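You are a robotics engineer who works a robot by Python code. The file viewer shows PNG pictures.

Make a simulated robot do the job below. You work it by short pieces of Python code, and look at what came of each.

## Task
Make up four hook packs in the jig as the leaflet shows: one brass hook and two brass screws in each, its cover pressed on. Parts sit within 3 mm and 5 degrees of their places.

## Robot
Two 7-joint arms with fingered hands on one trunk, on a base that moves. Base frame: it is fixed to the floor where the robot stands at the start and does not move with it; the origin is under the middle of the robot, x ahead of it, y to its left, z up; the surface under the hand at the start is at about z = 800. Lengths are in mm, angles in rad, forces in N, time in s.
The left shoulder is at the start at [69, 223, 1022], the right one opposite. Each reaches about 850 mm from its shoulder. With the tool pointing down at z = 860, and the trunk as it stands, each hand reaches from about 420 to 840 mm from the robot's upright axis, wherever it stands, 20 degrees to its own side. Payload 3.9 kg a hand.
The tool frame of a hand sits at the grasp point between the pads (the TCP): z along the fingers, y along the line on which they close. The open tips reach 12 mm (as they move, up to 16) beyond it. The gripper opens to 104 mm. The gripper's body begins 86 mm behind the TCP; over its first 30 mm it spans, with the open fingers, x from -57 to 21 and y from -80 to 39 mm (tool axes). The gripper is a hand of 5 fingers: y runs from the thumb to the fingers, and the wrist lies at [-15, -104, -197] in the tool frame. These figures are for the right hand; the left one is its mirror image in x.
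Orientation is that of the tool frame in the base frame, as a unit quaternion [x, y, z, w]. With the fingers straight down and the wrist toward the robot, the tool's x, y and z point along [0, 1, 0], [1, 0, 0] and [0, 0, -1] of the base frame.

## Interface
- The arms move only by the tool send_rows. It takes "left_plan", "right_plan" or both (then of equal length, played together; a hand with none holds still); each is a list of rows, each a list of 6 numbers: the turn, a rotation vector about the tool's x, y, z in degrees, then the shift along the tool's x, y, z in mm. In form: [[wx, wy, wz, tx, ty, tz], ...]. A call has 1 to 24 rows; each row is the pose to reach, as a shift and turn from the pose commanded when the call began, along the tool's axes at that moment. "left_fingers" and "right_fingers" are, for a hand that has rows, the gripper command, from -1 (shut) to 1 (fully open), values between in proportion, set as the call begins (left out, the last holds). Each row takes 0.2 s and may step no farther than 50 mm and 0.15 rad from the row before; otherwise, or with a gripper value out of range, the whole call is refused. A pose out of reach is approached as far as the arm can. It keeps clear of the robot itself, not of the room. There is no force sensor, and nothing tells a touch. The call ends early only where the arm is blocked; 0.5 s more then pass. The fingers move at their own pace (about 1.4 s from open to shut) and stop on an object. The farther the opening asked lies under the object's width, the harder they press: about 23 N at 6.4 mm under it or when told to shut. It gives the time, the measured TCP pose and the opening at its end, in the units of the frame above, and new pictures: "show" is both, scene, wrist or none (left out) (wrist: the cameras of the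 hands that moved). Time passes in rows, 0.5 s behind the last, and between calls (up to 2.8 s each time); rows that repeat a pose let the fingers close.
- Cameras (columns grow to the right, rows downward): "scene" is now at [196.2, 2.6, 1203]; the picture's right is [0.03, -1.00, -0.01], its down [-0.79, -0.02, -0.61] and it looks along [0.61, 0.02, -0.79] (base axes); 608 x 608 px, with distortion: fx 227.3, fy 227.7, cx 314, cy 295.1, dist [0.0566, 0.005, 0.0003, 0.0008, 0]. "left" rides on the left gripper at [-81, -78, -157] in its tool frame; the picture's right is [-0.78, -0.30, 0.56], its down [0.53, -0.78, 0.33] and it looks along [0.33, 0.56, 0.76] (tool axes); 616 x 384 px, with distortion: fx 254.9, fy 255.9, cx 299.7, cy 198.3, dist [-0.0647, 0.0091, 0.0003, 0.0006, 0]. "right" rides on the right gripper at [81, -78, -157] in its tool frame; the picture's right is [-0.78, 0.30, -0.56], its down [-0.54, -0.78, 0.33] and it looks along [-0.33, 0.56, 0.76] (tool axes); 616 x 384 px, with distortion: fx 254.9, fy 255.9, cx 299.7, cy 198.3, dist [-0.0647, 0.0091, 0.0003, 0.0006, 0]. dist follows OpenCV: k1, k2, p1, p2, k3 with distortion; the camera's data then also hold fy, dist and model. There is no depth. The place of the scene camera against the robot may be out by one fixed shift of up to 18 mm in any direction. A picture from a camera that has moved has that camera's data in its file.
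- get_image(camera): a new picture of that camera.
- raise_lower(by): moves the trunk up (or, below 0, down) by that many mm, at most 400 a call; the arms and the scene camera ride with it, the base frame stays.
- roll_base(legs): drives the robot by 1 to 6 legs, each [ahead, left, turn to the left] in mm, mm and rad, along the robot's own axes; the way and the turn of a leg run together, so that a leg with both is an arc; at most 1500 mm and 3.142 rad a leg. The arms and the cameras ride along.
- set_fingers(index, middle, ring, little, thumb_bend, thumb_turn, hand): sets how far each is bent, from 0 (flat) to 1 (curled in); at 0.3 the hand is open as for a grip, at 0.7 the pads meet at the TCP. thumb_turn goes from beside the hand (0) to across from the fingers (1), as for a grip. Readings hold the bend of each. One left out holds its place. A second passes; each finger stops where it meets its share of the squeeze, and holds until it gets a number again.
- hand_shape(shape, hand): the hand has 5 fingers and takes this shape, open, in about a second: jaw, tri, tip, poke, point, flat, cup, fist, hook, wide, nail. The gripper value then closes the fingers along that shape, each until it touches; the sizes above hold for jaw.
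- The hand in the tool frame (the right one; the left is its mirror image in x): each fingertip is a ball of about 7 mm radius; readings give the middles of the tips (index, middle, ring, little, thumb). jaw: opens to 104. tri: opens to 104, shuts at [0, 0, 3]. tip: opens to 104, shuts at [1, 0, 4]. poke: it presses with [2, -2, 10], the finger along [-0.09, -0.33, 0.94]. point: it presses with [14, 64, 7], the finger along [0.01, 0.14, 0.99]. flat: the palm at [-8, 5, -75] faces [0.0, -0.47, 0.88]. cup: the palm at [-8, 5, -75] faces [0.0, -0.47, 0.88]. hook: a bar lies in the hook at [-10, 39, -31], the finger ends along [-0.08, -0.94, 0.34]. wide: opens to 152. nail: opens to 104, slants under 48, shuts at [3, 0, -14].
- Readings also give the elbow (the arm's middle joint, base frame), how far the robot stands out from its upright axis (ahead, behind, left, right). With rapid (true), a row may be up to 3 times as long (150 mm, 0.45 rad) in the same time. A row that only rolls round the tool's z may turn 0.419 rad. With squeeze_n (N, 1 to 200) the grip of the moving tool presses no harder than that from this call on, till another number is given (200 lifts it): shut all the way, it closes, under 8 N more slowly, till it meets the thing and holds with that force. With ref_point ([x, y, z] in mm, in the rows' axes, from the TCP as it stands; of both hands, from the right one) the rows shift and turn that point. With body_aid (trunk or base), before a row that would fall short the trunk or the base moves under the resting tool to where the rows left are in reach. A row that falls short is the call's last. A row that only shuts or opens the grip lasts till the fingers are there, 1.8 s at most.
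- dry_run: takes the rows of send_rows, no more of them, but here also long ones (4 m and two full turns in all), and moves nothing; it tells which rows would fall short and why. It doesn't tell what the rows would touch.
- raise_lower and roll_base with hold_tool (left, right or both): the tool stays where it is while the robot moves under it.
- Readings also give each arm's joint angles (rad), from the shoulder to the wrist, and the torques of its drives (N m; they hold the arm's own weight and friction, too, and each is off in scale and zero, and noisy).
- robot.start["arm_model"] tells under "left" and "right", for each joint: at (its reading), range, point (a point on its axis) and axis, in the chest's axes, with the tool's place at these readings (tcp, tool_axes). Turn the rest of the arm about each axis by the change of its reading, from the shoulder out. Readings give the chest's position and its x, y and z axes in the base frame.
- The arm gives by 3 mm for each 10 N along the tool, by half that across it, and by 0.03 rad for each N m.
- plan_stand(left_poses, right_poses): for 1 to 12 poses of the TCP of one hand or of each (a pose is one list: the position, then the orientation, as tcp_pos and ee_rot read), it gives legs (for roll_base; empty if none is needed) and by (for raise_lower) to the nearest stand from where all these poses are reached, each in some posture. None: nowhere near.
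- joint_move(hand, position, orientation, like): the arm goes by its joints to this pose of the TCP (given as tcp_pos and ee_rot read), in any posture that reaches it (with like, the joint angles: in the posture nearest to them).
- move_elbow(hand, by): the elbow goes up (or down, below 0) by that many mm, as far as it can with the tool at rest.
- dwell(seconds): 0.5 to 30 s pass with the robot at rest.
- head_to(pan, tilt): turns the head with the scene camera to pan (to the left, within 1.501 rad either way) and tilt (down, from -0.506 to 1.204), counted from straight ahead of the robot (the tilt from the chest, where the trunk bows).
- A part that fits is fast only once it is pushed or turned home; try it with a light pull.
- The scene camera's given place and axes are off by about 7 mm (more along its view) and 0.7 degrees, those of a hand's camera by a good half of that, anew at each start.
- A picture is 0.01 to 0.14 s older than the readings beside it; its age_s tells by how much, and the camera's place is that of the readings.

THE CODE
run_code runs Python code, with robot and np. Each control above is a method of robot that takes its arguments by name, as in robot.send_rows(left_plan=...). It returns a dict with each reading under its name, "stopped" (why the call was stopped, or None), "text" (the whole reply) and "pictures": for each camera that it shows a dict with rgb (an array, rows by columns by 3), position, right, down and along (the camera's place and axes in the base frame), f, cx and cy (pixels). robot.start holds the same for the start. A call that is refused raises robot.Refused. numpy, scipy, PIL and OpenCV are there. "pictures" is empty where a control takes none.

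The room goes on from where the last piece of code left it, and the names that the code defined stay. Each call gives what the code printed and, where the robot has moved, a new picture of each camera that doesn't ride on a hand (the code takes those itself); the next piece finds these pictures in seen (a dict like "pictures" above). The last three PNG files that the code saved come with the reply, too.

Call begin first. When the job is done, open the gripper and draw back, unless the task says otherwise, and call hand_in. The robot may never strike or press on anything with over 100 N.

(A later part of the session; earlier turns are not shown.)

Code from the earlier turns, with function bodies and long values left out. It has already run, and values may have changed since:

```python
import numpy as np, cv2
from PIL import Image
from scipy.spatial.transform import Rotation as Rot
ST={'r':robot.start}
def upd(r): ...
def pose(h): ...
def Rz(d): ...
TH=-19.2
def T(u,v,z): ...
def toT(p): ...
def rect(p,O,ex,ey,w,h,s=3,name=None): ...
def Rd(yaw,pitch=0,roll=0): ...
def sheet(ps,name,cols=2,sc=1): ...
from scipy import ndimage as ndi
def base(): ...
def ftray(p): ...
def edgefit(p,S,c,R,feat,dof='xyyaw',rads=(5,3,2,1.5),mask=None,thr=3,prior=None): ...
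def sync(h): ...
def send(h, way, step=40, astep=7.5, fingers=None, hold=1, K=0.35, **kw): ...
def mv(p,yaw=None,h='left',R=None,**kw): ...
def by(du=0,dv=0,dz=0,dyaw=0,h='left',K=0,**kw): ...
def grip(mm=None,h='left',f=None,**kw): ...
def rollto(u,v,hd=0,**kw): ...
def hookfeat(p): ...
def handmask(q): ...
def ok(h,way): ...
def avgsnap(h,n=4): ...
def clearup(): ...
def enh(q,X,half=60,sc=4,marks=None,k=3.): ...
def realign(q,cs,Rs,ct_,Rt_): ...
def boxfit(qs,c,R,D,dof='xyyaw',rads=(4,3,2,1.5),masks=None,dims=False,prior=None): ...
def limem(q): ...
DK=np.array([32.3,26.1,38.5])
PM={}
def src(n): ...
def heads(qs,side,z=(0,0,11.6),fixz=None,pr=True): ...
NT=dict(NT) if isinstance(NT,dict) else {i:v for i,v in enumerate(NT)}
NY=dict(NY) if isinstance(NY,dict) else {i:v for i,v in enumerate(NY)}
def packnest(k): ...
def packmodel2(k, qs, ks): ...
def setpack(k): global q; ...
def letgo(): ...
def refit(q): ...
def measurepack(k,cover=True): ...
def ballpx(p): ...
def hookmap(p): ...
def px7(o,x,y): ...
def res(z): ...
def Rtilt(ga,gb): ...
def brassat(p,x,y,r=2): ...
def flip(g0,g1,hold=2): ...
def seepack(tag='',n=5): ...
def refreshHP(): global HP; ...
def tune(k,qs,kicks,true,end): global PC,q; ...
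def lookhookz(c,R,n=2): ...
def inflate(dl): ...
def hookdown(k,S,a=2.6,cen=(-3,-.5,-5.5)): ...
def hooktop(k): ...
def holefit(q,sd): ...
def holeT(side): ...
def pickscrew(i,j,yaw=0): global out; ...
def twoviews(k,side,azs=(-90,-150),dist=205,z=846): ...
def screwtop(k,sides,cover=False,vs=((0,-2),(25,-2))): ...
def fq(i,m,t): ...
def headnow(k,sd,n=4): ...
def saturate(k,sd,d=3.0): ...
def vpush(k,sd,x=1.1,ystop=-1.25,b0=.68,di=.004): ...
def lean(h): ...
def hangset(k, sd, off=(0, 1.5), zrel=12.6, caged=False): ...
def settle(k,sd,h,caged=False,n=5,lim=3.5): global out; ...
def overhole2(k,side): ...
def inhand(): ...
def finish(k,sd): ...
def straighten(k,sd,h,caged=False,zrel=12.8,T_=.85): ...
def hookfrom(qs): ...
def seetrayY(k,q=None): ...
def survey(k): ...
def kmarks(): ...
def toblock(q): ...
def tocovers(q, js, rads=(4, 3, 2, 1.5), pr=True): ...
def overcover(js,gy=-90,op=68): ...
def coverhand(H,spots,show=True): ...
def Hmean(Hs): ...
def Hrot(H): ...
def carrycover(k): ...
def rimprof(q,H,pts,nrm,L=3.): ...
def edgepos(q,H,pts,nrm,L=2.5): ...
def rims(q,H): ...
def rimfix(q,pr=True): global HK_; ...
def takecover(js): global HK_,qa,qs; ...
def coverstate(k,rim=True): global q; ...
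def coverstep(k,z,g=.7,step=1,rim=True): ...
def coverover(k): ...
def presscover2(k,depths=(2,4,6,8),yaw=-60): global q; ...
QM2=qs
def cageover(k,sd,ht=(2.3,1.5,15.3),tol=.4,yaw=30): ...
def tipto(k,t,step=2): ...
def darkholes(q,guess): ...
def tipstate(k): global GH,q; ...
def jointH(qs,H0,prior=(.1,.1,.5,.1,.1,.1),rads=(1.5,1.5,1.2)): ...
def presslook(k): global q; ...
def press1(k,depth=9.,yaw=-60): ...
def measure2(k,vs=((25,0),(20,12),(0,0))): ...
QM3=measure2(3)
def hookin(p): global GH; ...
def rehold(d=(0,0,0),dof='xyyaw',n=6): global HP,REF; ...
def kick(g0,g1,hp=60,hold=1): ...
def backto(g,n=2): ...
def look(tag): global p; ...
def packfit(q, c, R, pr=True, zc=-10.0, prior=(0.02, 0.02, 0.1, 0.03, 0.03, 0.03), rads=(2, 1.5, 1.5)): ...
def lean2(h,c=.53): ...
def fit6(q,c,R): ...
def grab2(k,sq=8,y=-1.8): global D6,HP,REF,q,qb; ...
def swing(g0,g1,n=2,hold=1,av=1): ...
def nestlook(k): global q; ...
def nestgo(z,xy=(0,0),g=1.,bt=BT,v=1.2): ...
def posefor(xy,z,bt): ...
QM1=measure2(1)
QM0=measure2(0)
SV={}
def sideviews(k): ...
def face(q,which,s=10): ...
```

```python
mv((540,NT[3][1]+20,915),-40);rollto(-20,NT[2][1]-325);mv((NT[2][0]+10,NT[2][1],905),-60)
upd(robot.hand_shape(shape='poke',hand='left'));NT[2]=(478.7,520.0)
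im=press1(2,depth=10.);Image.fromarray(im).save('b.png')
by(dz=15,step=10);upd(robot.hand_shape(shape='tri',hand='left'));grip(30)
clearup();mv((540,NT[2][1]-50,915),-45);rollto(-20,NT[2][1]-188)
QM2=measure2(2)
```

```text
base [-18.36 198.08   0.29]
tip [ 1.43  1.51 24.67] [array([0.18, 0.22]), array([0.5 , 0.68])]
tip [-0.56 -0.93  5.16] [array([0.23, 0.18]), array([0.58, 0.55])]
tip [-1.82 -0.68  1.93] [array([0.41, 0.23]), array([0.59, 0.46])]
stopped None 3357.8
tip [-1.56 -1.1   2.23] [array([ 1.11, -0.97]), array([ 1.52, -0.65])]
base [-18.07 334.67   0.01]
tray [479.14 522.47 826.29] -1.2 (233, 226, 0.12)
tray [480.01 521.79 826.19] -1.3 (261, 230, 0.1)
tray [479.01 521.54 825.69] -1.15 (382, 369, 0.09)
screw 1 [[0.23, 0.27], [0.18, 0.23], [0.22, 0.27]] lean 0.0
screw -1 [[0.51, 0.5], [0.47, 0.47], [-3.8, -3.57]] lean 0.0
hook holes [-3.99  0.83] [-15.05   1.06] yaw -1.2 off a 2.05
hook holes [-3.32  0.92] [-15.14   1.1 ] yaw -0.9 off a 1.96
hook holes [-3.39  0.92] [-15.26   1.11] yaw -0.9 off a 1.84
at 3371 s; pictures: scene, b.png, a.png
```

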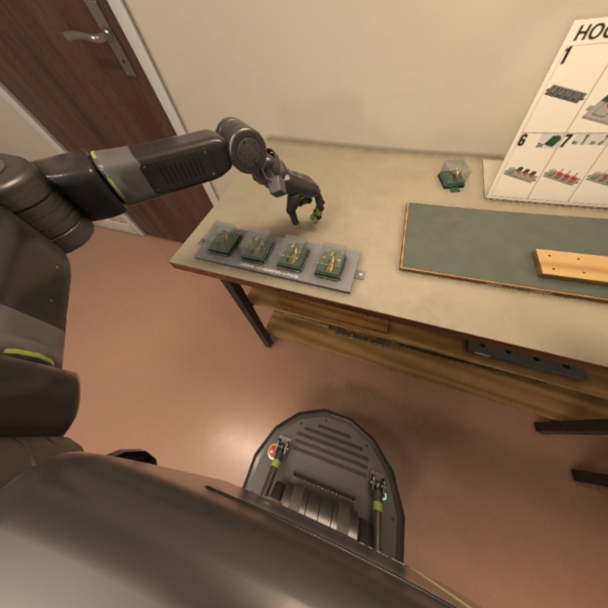

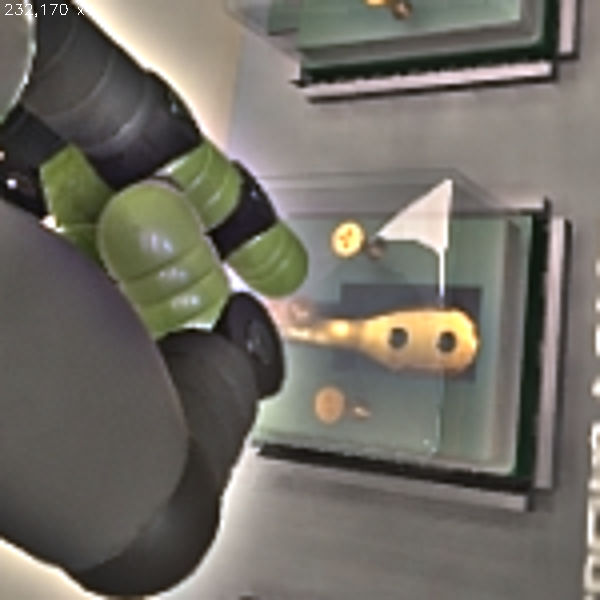

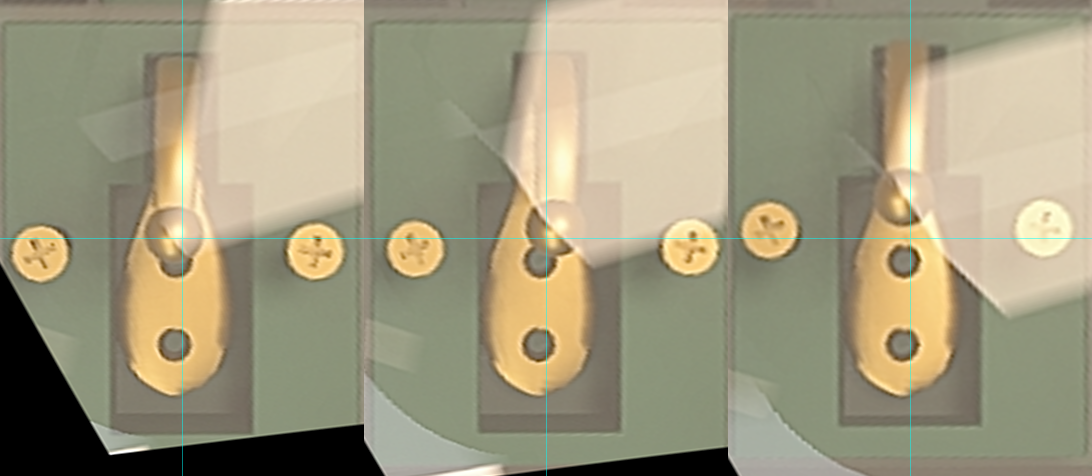

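```python
PM[2],r2=packmodel2(2,QM2,[2,3])
for k in (1,3):
    clearup();by(dz=25);print('pack',k+1);qs=measure2(k,vs=((20,-2),(0,0)))
clearup();by(dz=45,step=15)
b=base();mv((b[0]+470,b[1]+260,990),-10,step=25)
upd(robot.hand_shape(shape='jaw',hand='left'));grip(f=1,squeeze_n=200)
print('right tcp',toT(pose('right')[0]),'left',toT(pose('left')[0]))
q=avgsnap('left',3);Image.fromarray(q['rgb']).resize((1232,768)).save('b.png')
```

```text
[ -0.15   0.63 -11.     0.25] (169, 157, 0.14) (125, 124, 0.13)
    [ -0.11   0.69 -11.     0.2 ] (141, 136, 0.13) (139, 137, 0.15)
    [ -0.39   0.71 -11.     0.23] (285, 265, 0.1) (164, 163, 0.15)
pack 2
tray [480.84 613.58 826.18] -0.78 (337, 330, 0.1)
tray [481.54 614.39 826.57] -0.85 (430, 422, 0.08)
screw 1 [[1.01, -0.94], [1.08, -0.92]] lean 2.2
screw -1 [[0.51, -0.17], [0.52, -0.11]] lean 0.0
hook holes [-4.18 -0.81] [-15.71  -0.41] yaw -2.0 off a 1.39
hook holes [-3.99 -0.79] [-15.84  -0.33] yaw -2.2 off a 1.26
pack 4
tray [478.08 426.09 825.22] -1.02 (224, 222, 0.08)
tray [477.32 425.51 825.32] -1.12 (292, 284, 0.07)
screw 1 [[0.07, 0.01], [0.1, 0.0]] lean 0.0
screw -1 [[0.28, 0.03], [0.26, -0.01]] lean 0.0
hook holes [-5.85  0.74] [-17.07   1.28] yaw -2.8 off a 0.03
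hook holes [-5.32  0.81] [-17.2    1.37] yaw -2.7 off a -0.10
right tcp [451.87  -0.1  960.3 ] left [450.04 595.95 988.4 ]
at 3392 s; pictures: scene, a.png, b.png
```

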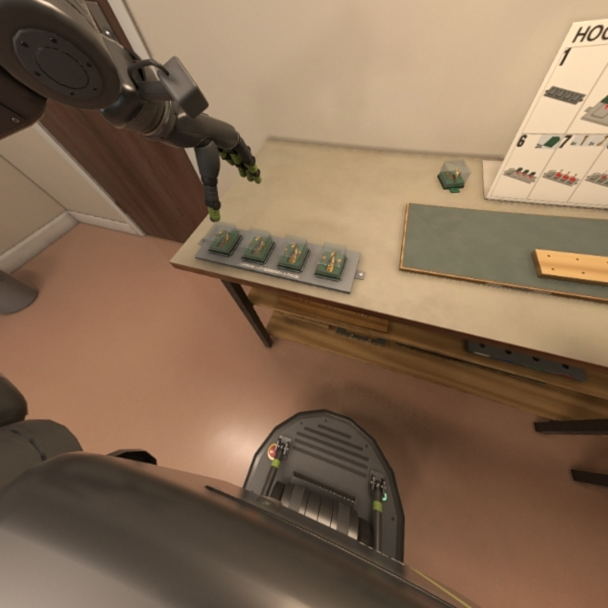

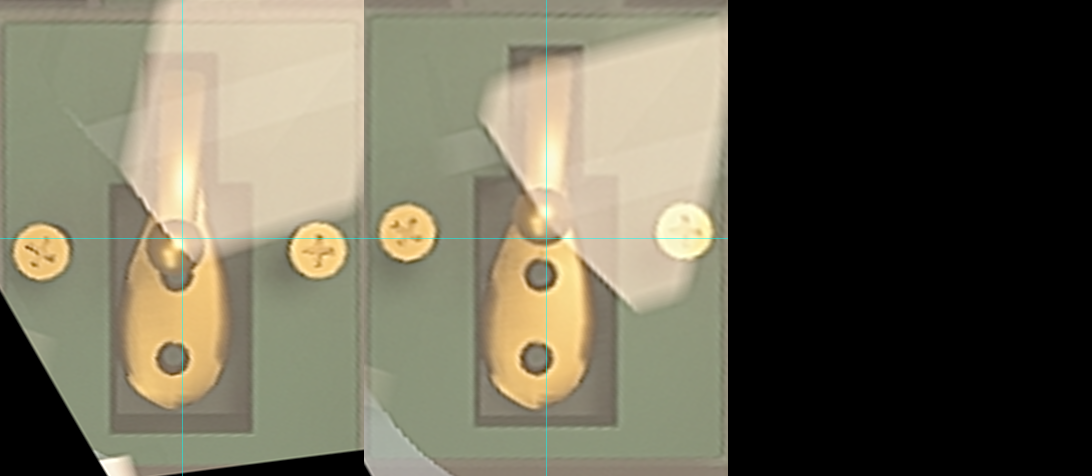

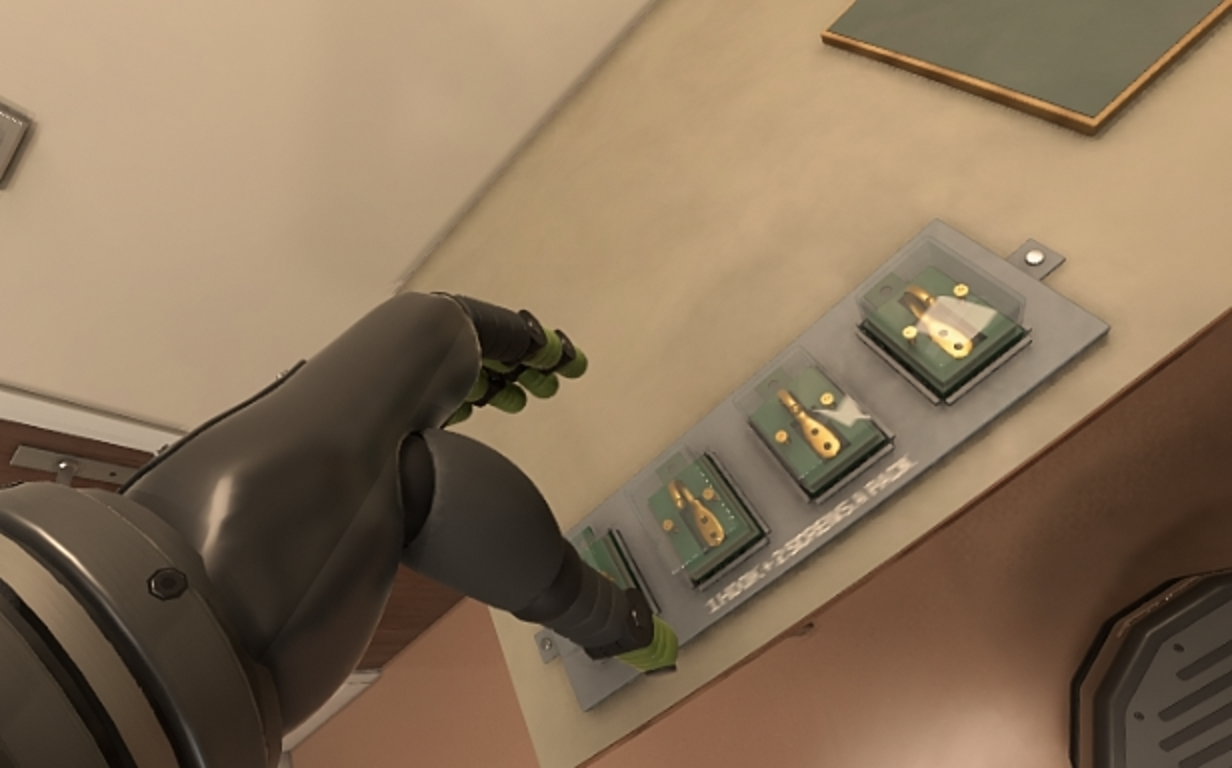

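```python
upd(robot.hand_shape(shape='jaw',hand='right'));sync('right');grip(f=1,h='right')
b=base();W=[(T(b[0]+420,b[1]+300,1030),Rd(0))]
if ok('left',W): send('left',W,step=25)
upd(robot.dwell(seconds=2))
print(toT(pose('left')[0]),toT(pose('right')[0]),ST['r']['left_gripper_width'],ST['r']['right_gripper_width'])
q=avgsnap('scene',4);Image.fromarray(q['rgb']).crop((160,120,608,340)).resize((1344,660),Image.BICUBIC).save('a.png')
```

```text
[ 398.67  634.61 1029.8 ] [451.61   0.02 960.5 ] 98.3 103.5
at 3397 s; pictures: scene, a.png
```

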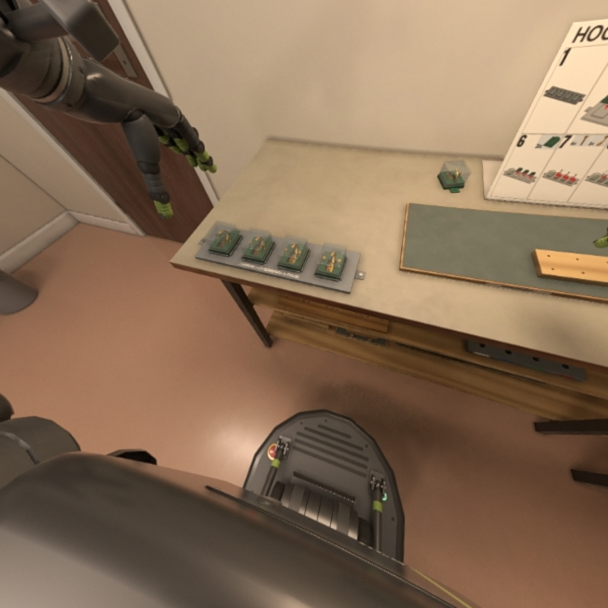

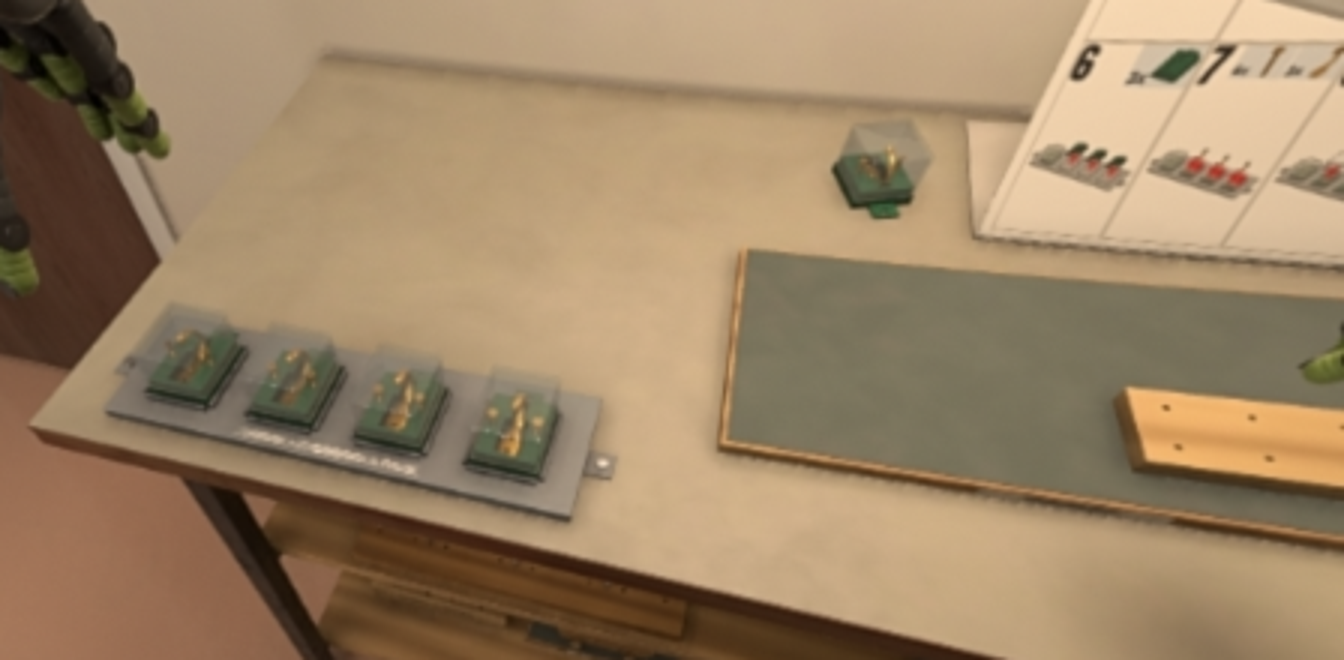

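Request:
hand_in()

```text
Handed in.
```

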